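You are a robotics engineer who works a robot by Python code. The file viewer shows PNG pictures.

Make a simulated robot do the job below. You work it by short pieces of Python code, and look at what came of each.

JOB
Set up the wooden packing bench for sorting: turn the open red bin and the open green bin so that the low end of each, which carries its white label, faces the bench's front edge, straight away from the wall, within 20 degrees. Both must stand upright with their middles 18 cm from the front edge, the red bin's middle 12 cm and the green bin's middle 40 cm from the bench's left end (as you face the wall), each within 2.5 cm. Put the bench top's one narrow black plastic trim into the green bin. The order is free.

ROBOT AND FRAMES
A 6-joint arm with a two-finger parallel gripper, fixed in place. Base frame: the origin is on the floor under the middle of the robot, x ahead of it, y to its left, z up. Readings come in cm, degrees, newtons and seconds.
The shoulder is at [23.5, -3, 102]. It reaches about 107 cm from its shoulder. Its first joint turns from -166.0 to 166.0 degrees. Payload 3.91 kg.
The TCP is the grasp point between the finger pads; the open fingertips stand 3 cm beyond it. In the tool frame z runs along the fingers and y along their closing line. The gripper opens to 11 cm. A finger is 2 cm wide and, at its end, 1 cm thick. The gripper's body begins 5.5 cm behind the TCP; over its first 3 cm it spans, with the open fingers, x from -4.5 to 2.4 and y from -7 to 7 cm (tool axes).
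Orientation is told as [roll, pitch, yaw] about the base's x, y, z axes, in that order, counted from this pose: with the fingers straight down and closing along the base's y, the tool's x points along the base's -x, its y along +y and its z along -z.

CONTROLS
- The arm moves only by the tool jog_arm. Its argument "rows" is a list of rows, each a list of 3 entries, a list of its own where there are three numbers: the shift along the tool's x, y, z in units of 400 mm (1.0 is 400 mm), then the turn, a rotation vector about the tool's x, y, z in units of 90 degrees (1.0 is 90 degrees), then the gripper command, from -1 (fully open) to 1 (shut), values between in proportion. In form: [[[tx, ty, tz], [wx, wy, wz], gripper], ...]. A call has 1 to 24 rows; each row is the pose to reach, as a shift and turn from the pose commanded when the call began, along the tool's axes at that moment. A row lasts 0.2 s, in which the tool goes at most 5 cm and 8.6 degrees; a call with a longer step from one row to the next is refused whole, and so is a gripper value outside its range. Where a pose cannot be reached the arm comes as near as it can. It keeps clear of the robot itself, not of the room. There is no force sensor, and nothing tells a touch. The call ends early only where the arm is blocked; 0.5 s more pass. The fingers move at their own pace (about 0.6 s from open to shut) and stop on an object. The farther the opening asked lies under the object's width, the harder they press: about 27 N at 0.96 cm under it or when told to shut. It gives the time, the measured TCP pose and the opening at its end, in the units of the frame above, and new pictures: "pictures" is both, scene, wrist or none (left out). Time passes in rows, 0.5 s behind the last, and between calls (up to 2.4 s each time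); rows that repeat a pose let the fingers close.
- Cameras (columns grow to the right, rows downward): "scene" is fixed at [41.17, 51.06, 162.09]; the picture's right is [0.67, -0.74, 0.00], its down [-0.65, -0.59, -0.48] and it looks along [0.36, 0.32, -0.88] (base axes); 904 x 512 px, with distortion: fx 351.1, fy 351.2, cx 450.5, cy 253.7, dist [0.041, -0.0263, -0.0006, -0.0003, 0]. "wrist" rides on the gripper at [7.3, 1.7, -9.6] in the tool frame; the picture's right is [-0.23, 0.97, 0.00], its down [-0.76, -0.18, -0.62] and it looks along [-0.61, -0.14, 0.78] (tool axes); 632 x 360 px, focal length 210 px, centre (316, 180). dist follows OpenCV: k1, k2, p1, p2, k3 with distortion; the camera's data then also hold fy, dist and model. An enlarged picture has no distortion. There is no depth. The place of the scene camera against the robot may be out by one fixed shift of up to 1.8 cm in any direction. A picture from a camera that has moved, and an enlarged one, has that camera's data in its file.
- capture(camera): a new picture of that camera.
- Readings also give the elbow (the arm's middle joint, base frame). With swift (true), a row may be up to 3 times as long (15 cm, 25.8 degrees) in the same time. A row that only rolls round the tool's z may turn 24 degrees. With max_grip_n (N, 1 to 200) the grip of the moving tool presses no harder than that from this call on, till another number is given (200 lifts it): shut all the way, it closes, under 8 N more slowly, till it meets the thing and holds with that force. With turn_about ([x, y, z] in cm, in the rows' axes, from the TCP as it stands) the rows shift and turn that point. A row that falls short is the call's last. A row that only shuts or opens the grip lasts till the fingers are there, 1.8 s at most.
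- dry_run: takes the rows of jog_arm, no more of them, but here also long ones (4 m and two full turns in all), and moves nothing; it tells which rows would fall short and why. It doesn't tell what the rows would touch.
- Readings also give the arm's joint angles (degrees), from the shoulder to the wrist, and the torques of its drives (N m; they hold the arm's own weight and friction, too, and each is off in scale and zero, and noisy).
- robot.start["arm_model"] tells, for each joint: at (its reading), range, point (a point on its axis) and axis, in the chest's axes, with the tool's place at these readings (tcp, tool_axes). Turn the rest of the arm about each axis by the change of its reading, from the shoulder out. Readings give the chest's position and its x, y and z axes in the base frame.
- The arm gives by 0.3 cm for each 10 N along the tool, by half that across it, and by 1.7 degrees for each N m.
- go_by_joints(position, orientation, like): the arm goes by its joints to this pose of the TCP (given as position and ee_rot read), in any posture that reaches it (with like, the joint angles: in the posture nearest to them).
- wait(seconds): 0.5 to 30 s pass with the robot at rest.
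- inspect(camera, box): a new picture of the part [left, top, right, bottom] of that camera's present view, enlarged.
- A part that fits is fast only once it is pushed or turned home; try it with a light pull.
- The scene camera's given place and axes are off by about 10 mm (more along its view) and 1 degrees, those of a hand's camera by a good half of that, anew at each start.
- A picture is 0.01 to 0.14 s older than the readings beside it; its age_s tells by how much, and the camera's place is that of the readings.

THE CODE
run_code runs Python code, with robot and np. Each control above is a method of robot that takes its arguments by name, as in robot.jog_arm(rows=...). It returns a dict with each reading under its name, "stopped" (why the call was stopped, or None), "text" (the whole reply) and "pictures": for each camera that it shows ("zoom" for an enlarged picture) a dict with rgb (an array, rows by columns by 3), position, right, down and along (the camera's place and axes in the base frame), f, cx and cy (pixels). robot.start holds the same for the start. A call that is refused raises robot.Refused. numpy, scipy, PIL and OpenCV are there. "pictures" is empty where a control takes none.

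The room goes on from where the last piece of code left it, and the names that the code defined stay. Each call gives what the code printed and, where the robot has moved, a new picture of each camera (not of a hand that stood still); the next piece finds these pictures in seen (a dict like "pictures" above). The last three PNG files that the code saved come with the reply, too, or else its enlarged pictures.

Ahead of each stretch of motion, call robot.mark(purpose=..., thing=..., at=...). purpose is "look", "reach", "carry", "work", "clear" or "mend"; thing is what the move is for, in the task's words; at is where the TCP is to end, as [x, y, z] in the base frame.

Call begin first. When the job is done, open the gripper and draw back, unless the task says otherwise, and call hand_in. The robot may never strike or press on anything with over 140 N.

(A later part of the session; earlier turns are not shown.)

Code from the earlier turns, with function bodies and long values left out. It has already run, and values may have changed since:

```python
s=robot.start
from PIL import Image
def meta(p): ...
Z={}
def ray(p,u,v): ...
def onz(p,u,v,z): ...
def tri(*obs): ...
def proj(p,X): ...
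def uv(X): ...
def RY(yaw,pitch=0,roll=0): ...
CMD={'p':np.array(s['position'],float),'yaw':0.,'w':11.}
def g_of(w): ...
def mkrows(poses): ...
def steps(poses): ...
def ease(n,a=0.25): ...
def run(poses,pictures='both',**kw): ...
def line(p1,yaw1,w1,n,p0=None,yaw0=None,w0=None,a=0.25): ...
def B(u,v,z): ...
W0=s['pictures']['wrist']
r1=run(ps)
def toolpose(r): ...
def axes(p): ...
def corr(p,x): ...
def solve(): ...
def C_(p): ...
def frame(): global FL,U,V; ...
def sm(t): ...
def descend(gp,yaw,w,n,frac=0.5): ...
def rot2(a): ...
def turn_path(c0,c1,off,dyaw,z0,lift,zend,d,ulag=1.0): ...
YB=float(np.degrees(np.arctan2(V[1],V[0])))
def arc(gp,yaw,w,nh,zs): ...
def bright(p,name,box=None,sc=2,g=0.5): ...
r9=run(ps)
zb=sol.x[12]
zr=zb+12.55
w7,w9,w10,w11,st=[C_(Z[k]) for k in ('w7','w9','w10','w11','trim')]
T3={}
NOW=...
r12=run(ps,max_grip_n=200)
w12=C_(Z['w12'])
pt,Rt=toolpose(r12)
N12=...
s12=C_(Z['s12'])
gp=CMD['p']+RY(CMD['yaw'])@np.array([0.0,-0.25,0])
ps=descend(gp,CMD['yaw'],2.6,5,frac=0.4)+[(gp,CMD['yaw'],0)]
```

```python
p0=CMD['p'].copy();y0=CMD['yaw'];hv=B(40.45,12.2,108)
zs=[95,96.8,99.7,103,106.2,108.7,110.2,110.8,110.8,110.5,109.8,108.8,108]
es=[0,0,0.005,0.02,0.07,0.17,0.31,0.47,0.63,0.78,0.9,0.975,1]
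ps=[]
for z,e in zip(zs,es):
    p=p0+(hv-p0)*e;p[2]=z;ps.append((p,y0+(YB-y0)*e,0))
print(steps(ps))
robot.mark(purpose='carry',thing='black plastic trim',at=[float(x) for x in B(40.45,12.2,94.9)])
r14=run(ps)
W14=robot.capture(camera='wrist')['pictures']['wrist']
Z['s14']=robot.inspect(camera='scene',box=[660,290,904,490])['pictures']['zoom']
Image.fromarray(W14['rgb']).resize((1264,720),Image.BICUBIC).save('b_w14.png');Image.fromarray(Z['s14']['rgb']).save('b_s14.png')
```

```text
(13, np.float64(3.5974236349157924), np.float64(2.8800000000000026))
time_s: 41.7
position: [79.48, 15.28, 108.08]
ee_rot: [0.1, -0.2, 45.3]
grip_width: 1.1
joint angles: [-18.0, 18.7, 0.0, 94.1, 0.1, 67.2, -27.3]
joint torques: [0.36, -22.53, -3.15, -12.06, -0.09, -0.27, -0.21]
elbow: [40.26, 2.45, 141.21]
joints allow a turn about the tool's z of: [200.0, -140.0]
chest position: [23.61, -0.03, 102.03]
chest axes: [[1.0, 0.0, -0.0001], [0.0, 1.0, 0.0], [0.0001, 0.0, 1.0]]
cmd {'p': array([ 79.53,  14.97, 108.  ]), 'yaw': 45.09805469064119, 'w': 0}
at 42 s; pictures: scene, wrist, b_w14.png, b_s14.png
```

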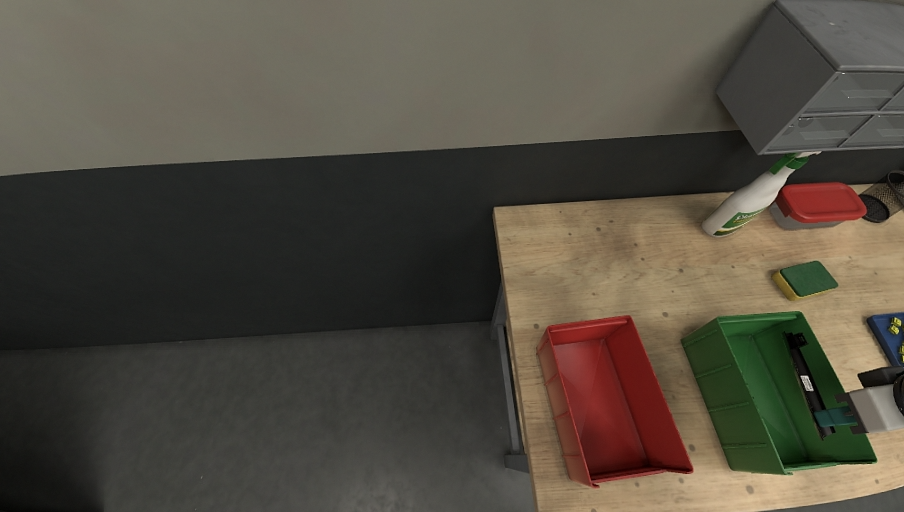

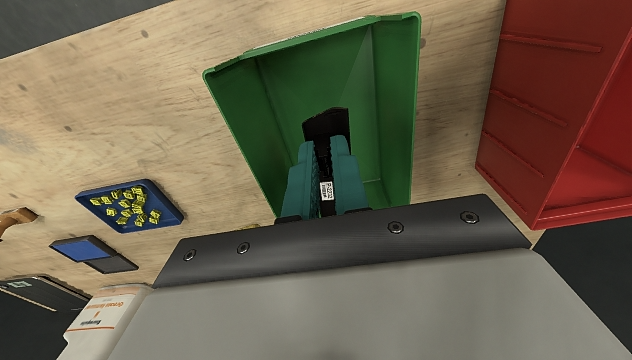

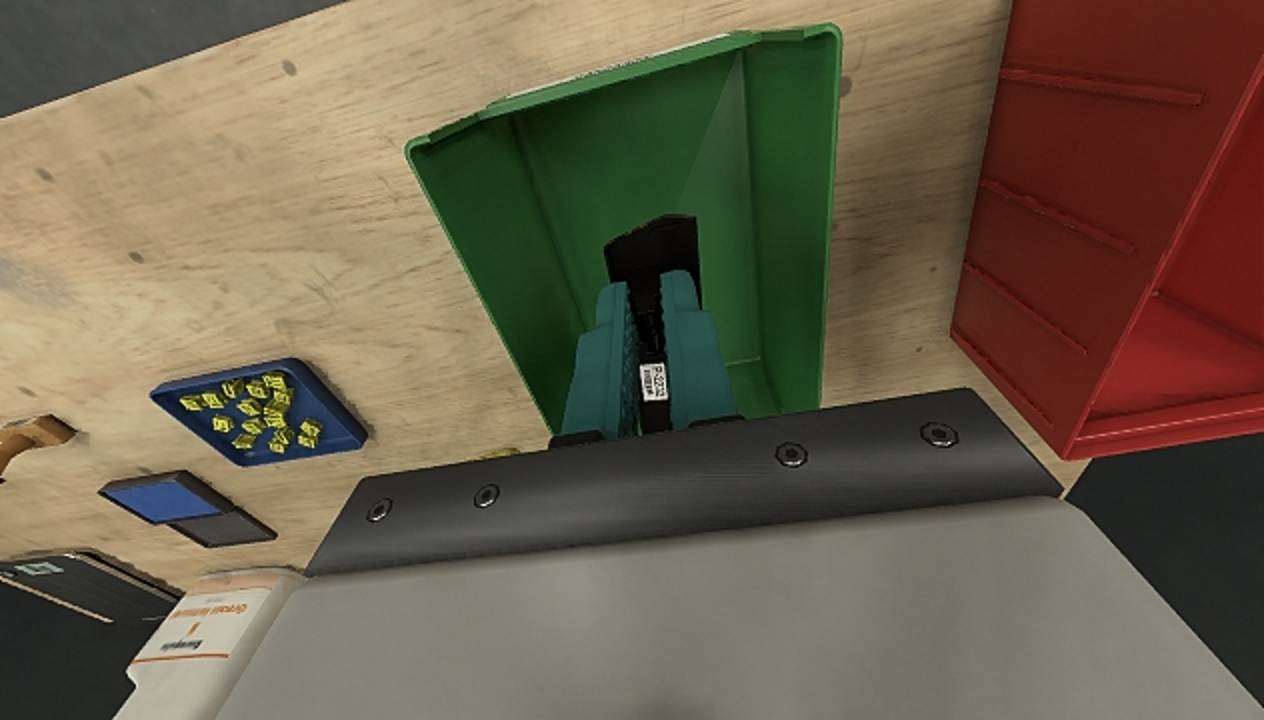

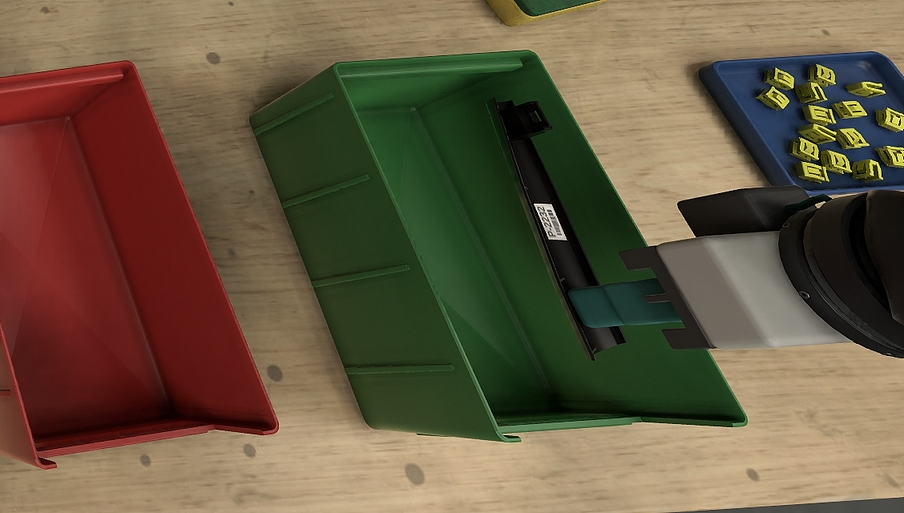

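```python
pt,Rt=toolpose(r14);w14=C_(W14);s14=C_(Z['s14'])
print('walls',[(Rt.T@(onz(w14,a/2,b/2,zr)-pt))[:2] for a,b in [(404,152),(548,445),(842,32),(821,405)]])
for n,a,b in [('retL',(520,441),(803,29)),('retR',(732,427),(428,136))]:
    X,e=tri((s14,*a),(w14,b[0]/2,b[1]/2));print(n,uv(X),Rt.T@(X-pt),e)
print('trim ends',uv(onz(s14,486,101,108-3)),uv(onz(s14,591,360,108-3)),'lip',uv(onz(s14,440,76,zr-1)))
print('front edge',[uv(onz(w14,a/2,b/2,zb)) for a,b in [(0,119),(345,0)]])
print('tcp',uv(pt))
```

```text
walls [array([ 6.46, -7.65]), array([-9.66, -8.2 ]), array([6.43, 7.18]), array([-9.7 ,  7.23])]
retL [34.2   5.64 12.56] [6.73 6.03 5.74] [0.04, 0.04]
retR [46.69  5.7  12.72] [ 6.73 -6.47  5.56] [0.01, 0.01]
trim ends [40.08 25.04 15.24] [38.31  9.62 15.24] lip [41.11 27.98 11.55]
front edge [array([77.95,  0.05,  0.  ]), array([53.74, -0.04,  0.  ])]
tcp [40.2  12.39 18.32]
at 42 s; pictures: none, as the robot has not moved
```

```python
gp=CMD['p']+RY(CMD['yaw'])@np.array([0.0,-0.2,0]);gp[2]=94.9
ps=descend(gp,CMD['yaw'],0,8,frac=0.4)
print(steps(ps))
robot.mark(purpose='carry',thing='black plastic trim',at=[float(x) for x in gp])
r15=run(ps)
```

```text
(8, np.float64(2.519231770515807), np.float64(0.0))
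time_s: 43.8
position: [79.58, 14.85, 94.97]
ee_rot: [0.1, -0.2, 45.3]
grip_width: 1.1
joint angles: [-17.7, 25.9, 0.0, 102.4, 0.2, 51.6, -27.8]
joint torques: [1.35, -24.48, -2.75, -10.8, -0.1, -0.26, -0.26]
elbow: [44.91, 4.1, 138.86]
joints allow a turn about the tool's z of: [200.0, -140.0]
chest position: [23.62, -0.02, 102.03]
chest axes: [[1.0, 0.0, -0.0002], [0.0, 1.0, 0.0], [0.0002, 0.0, 1.0]]
cmd {'p': array([79.67, 14.83, 94.9 ]), 'yaw': 45.09805469064119, 'w': np.float64(0.0)}
at 44 s; pictures: scene, wrist
```

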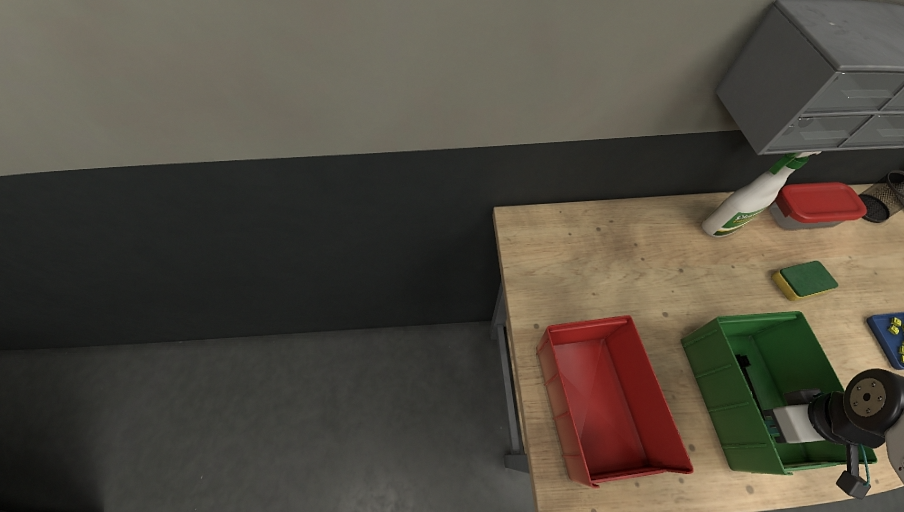

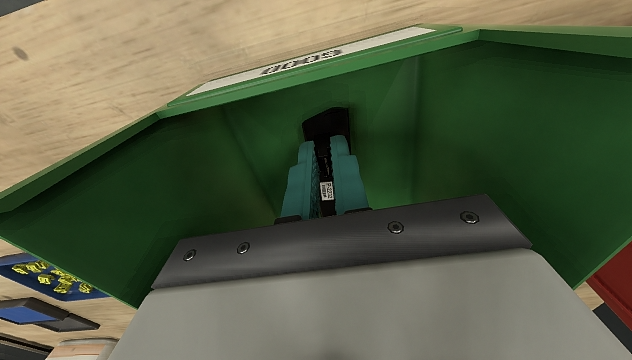

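```python
p0=CMD['p'].copy();y=CMD['yaw'];fin=B(40.6,0,118)
zs=[95.7,97.8,100.8,104,107.2,110.2,112.8,114.9,116.5,117.6,118]
es=[0,0,0,0,0.02,0.12,0.3,0.54,0.77,0.94,1]
ws=[3.5,3.5,3.5,3.5,3.5,5,7,9,11,11,11]
ps=[(p0,y,3.5)]
for z,e,w in zip(zs,es,ws):
    p=p0+(fin-p0)*e;p[2]=z;ps.append((p,y,w))
print(steps(ps))
robot.mark(purpose='clear',thing='black plastic trim',at=[float(x) for x in fin])
r16=run(ps)
Z['sF']=robot.inspect(camera='scene',box=[510,280,904,512])['pictures']['zoom']
Z['wF']=robot.inspect(camera='wrist',box=[200,60,560,230])['pictures']['zoom']
```

```text
(12, np.float64(3.603285759958003), np.float64(0.0))
time_s: 46.9
position: [70.91, 6.3, 118.0]
ee_rot: [-0.1, -0.2, 45.4]
grip_width: 11.0
joint angles: [-11.1, 1.7, 0.0, 102.3, 0.1, 75.8, -34.3]
joint torques: [1.13, -13.68, -2.82, -12.9, -0.21, -0.16, -0.26]
elbow: [28.86, -2.34, 144.9]
joints allow a turn about the tool's z of: [200.0, -130.0]
chest position: [23.6, -0.03, 102.03]
chest axes: [[1.0, 0.0001, 0.0], [-0.0001, 1.0, 0.0], [0.0, 0.0, 1.0]]
cmd {'p': array([ 71.01,   6.23, 118.  ]), 'yaw': 45.09805469064119, 'w': 11}
at 47 s; pictures: scene, wrist, 091_zoom.png, 092_zoom.png
```

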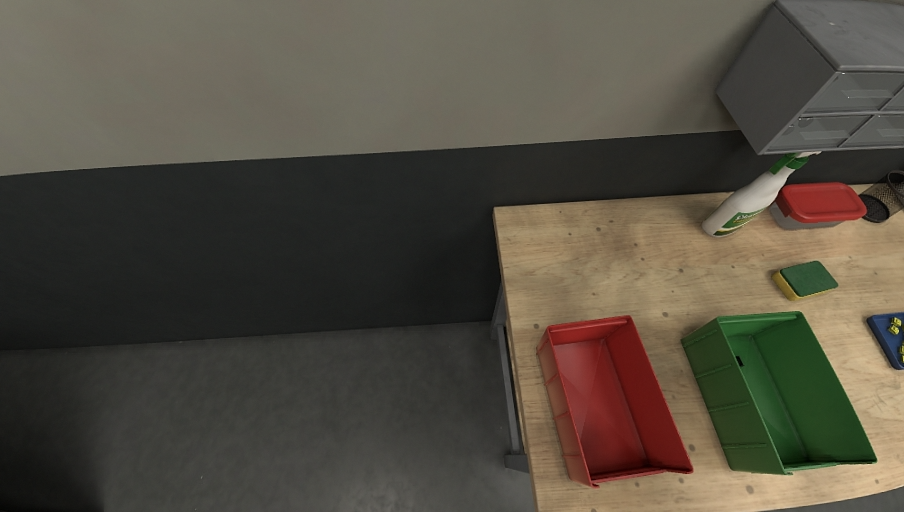

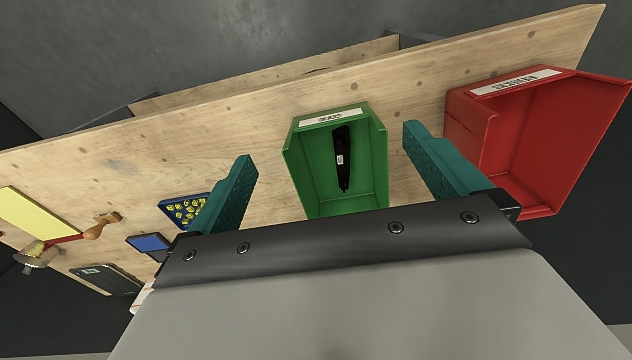

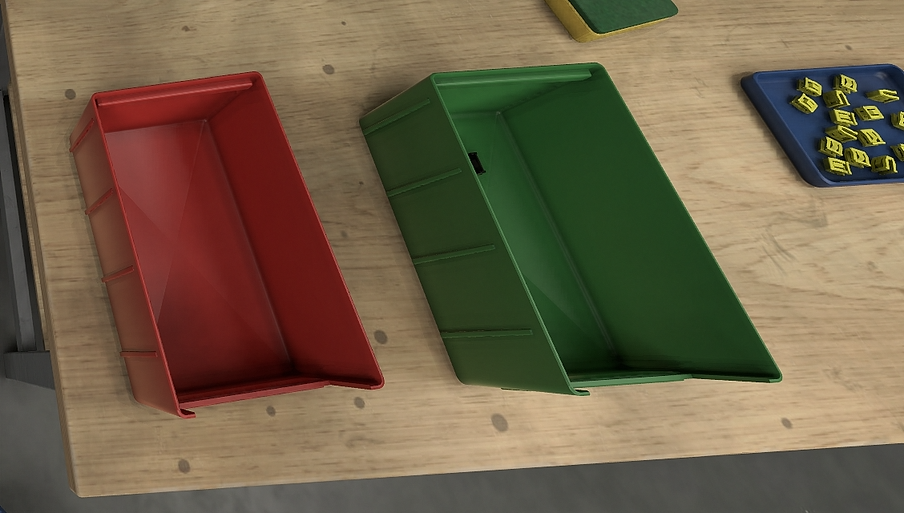

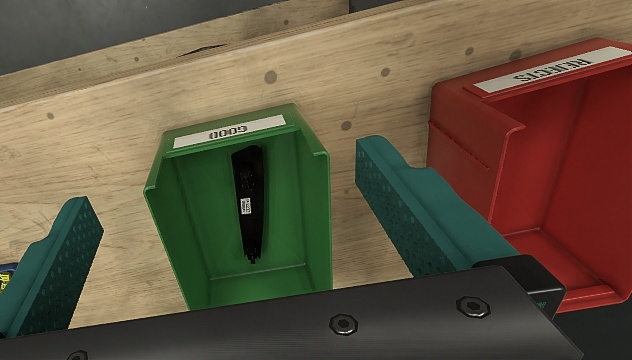

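```python
sF=C_(Z['sF']);print('corner',uv(onz(sF,78,496,zb)),'edge',uv(onz(sF,903,443,zb)),uv(onz(sF,6,0,zb)))
for n,pts in [('red',[(92,93),(261,70),(385,387),(180,418)]),('green',[(431,72),(603,62),(782,381),(575,395)])]:
    Q=np.array([uv(onz(sF,*p,zr))[:2] for p in pts]);dv=(Q[0]+Q[1]-Q[2]-Q[3])
    print(n,Q.mean(0),'angle',np.degrees(np.arctan2(-dv[0],dv[1])).round(1),Q.tolist())
WF=C_(seen['wrist'])
print('wrist: corner',uv(onz(WF,604,7,zb)),'green front corners',uv(onz(WF,282,150,zr)),uv(onz(WF,388,129,zr)),'red front',uv(onz(WF,490,116,zr)))
r=robot.inspect(camera='wrist',box=[0,150,230,320])
```

```text
corner [-0.02  0.04  0.  ] edge [67.19 -0.01  0.  ] [-0.02 44.27  0.  ]
red [12.24 18.1 ] angle 3.9 [[4.007246533913544, 29.26826791822818], [18.8868769130468, 30.37526787834359], [20.400467368792555, 6.887615636693923], [5.66348140910015, 5.853920411707757]]
green [40.58 17.49] angle -0.3 [[33.21139077236899, 29.2718772230888], [48.060165194516806, 29.21633154035996], [47.80689966919491, 5.74754175597634], [33.2401334771719, 5.710713330038255]]
wrist: corner [0.48 0.42 0.  ] green front corners [47.8   5.79 12.55] [33.02  5.8  12.55] red front [20.5   6.81 12.55]
at 47 s; pictures: 094_zoom.png
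```

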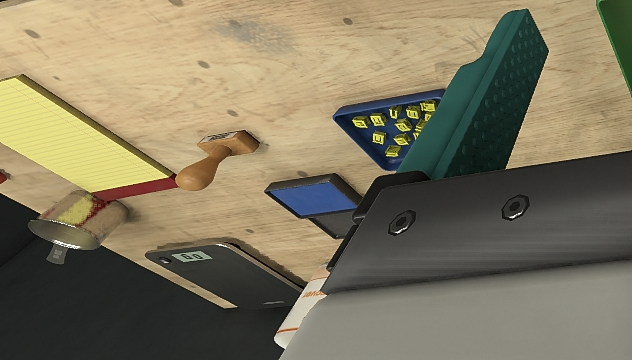

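Request:
hand_in()

```text
Handed in.
```

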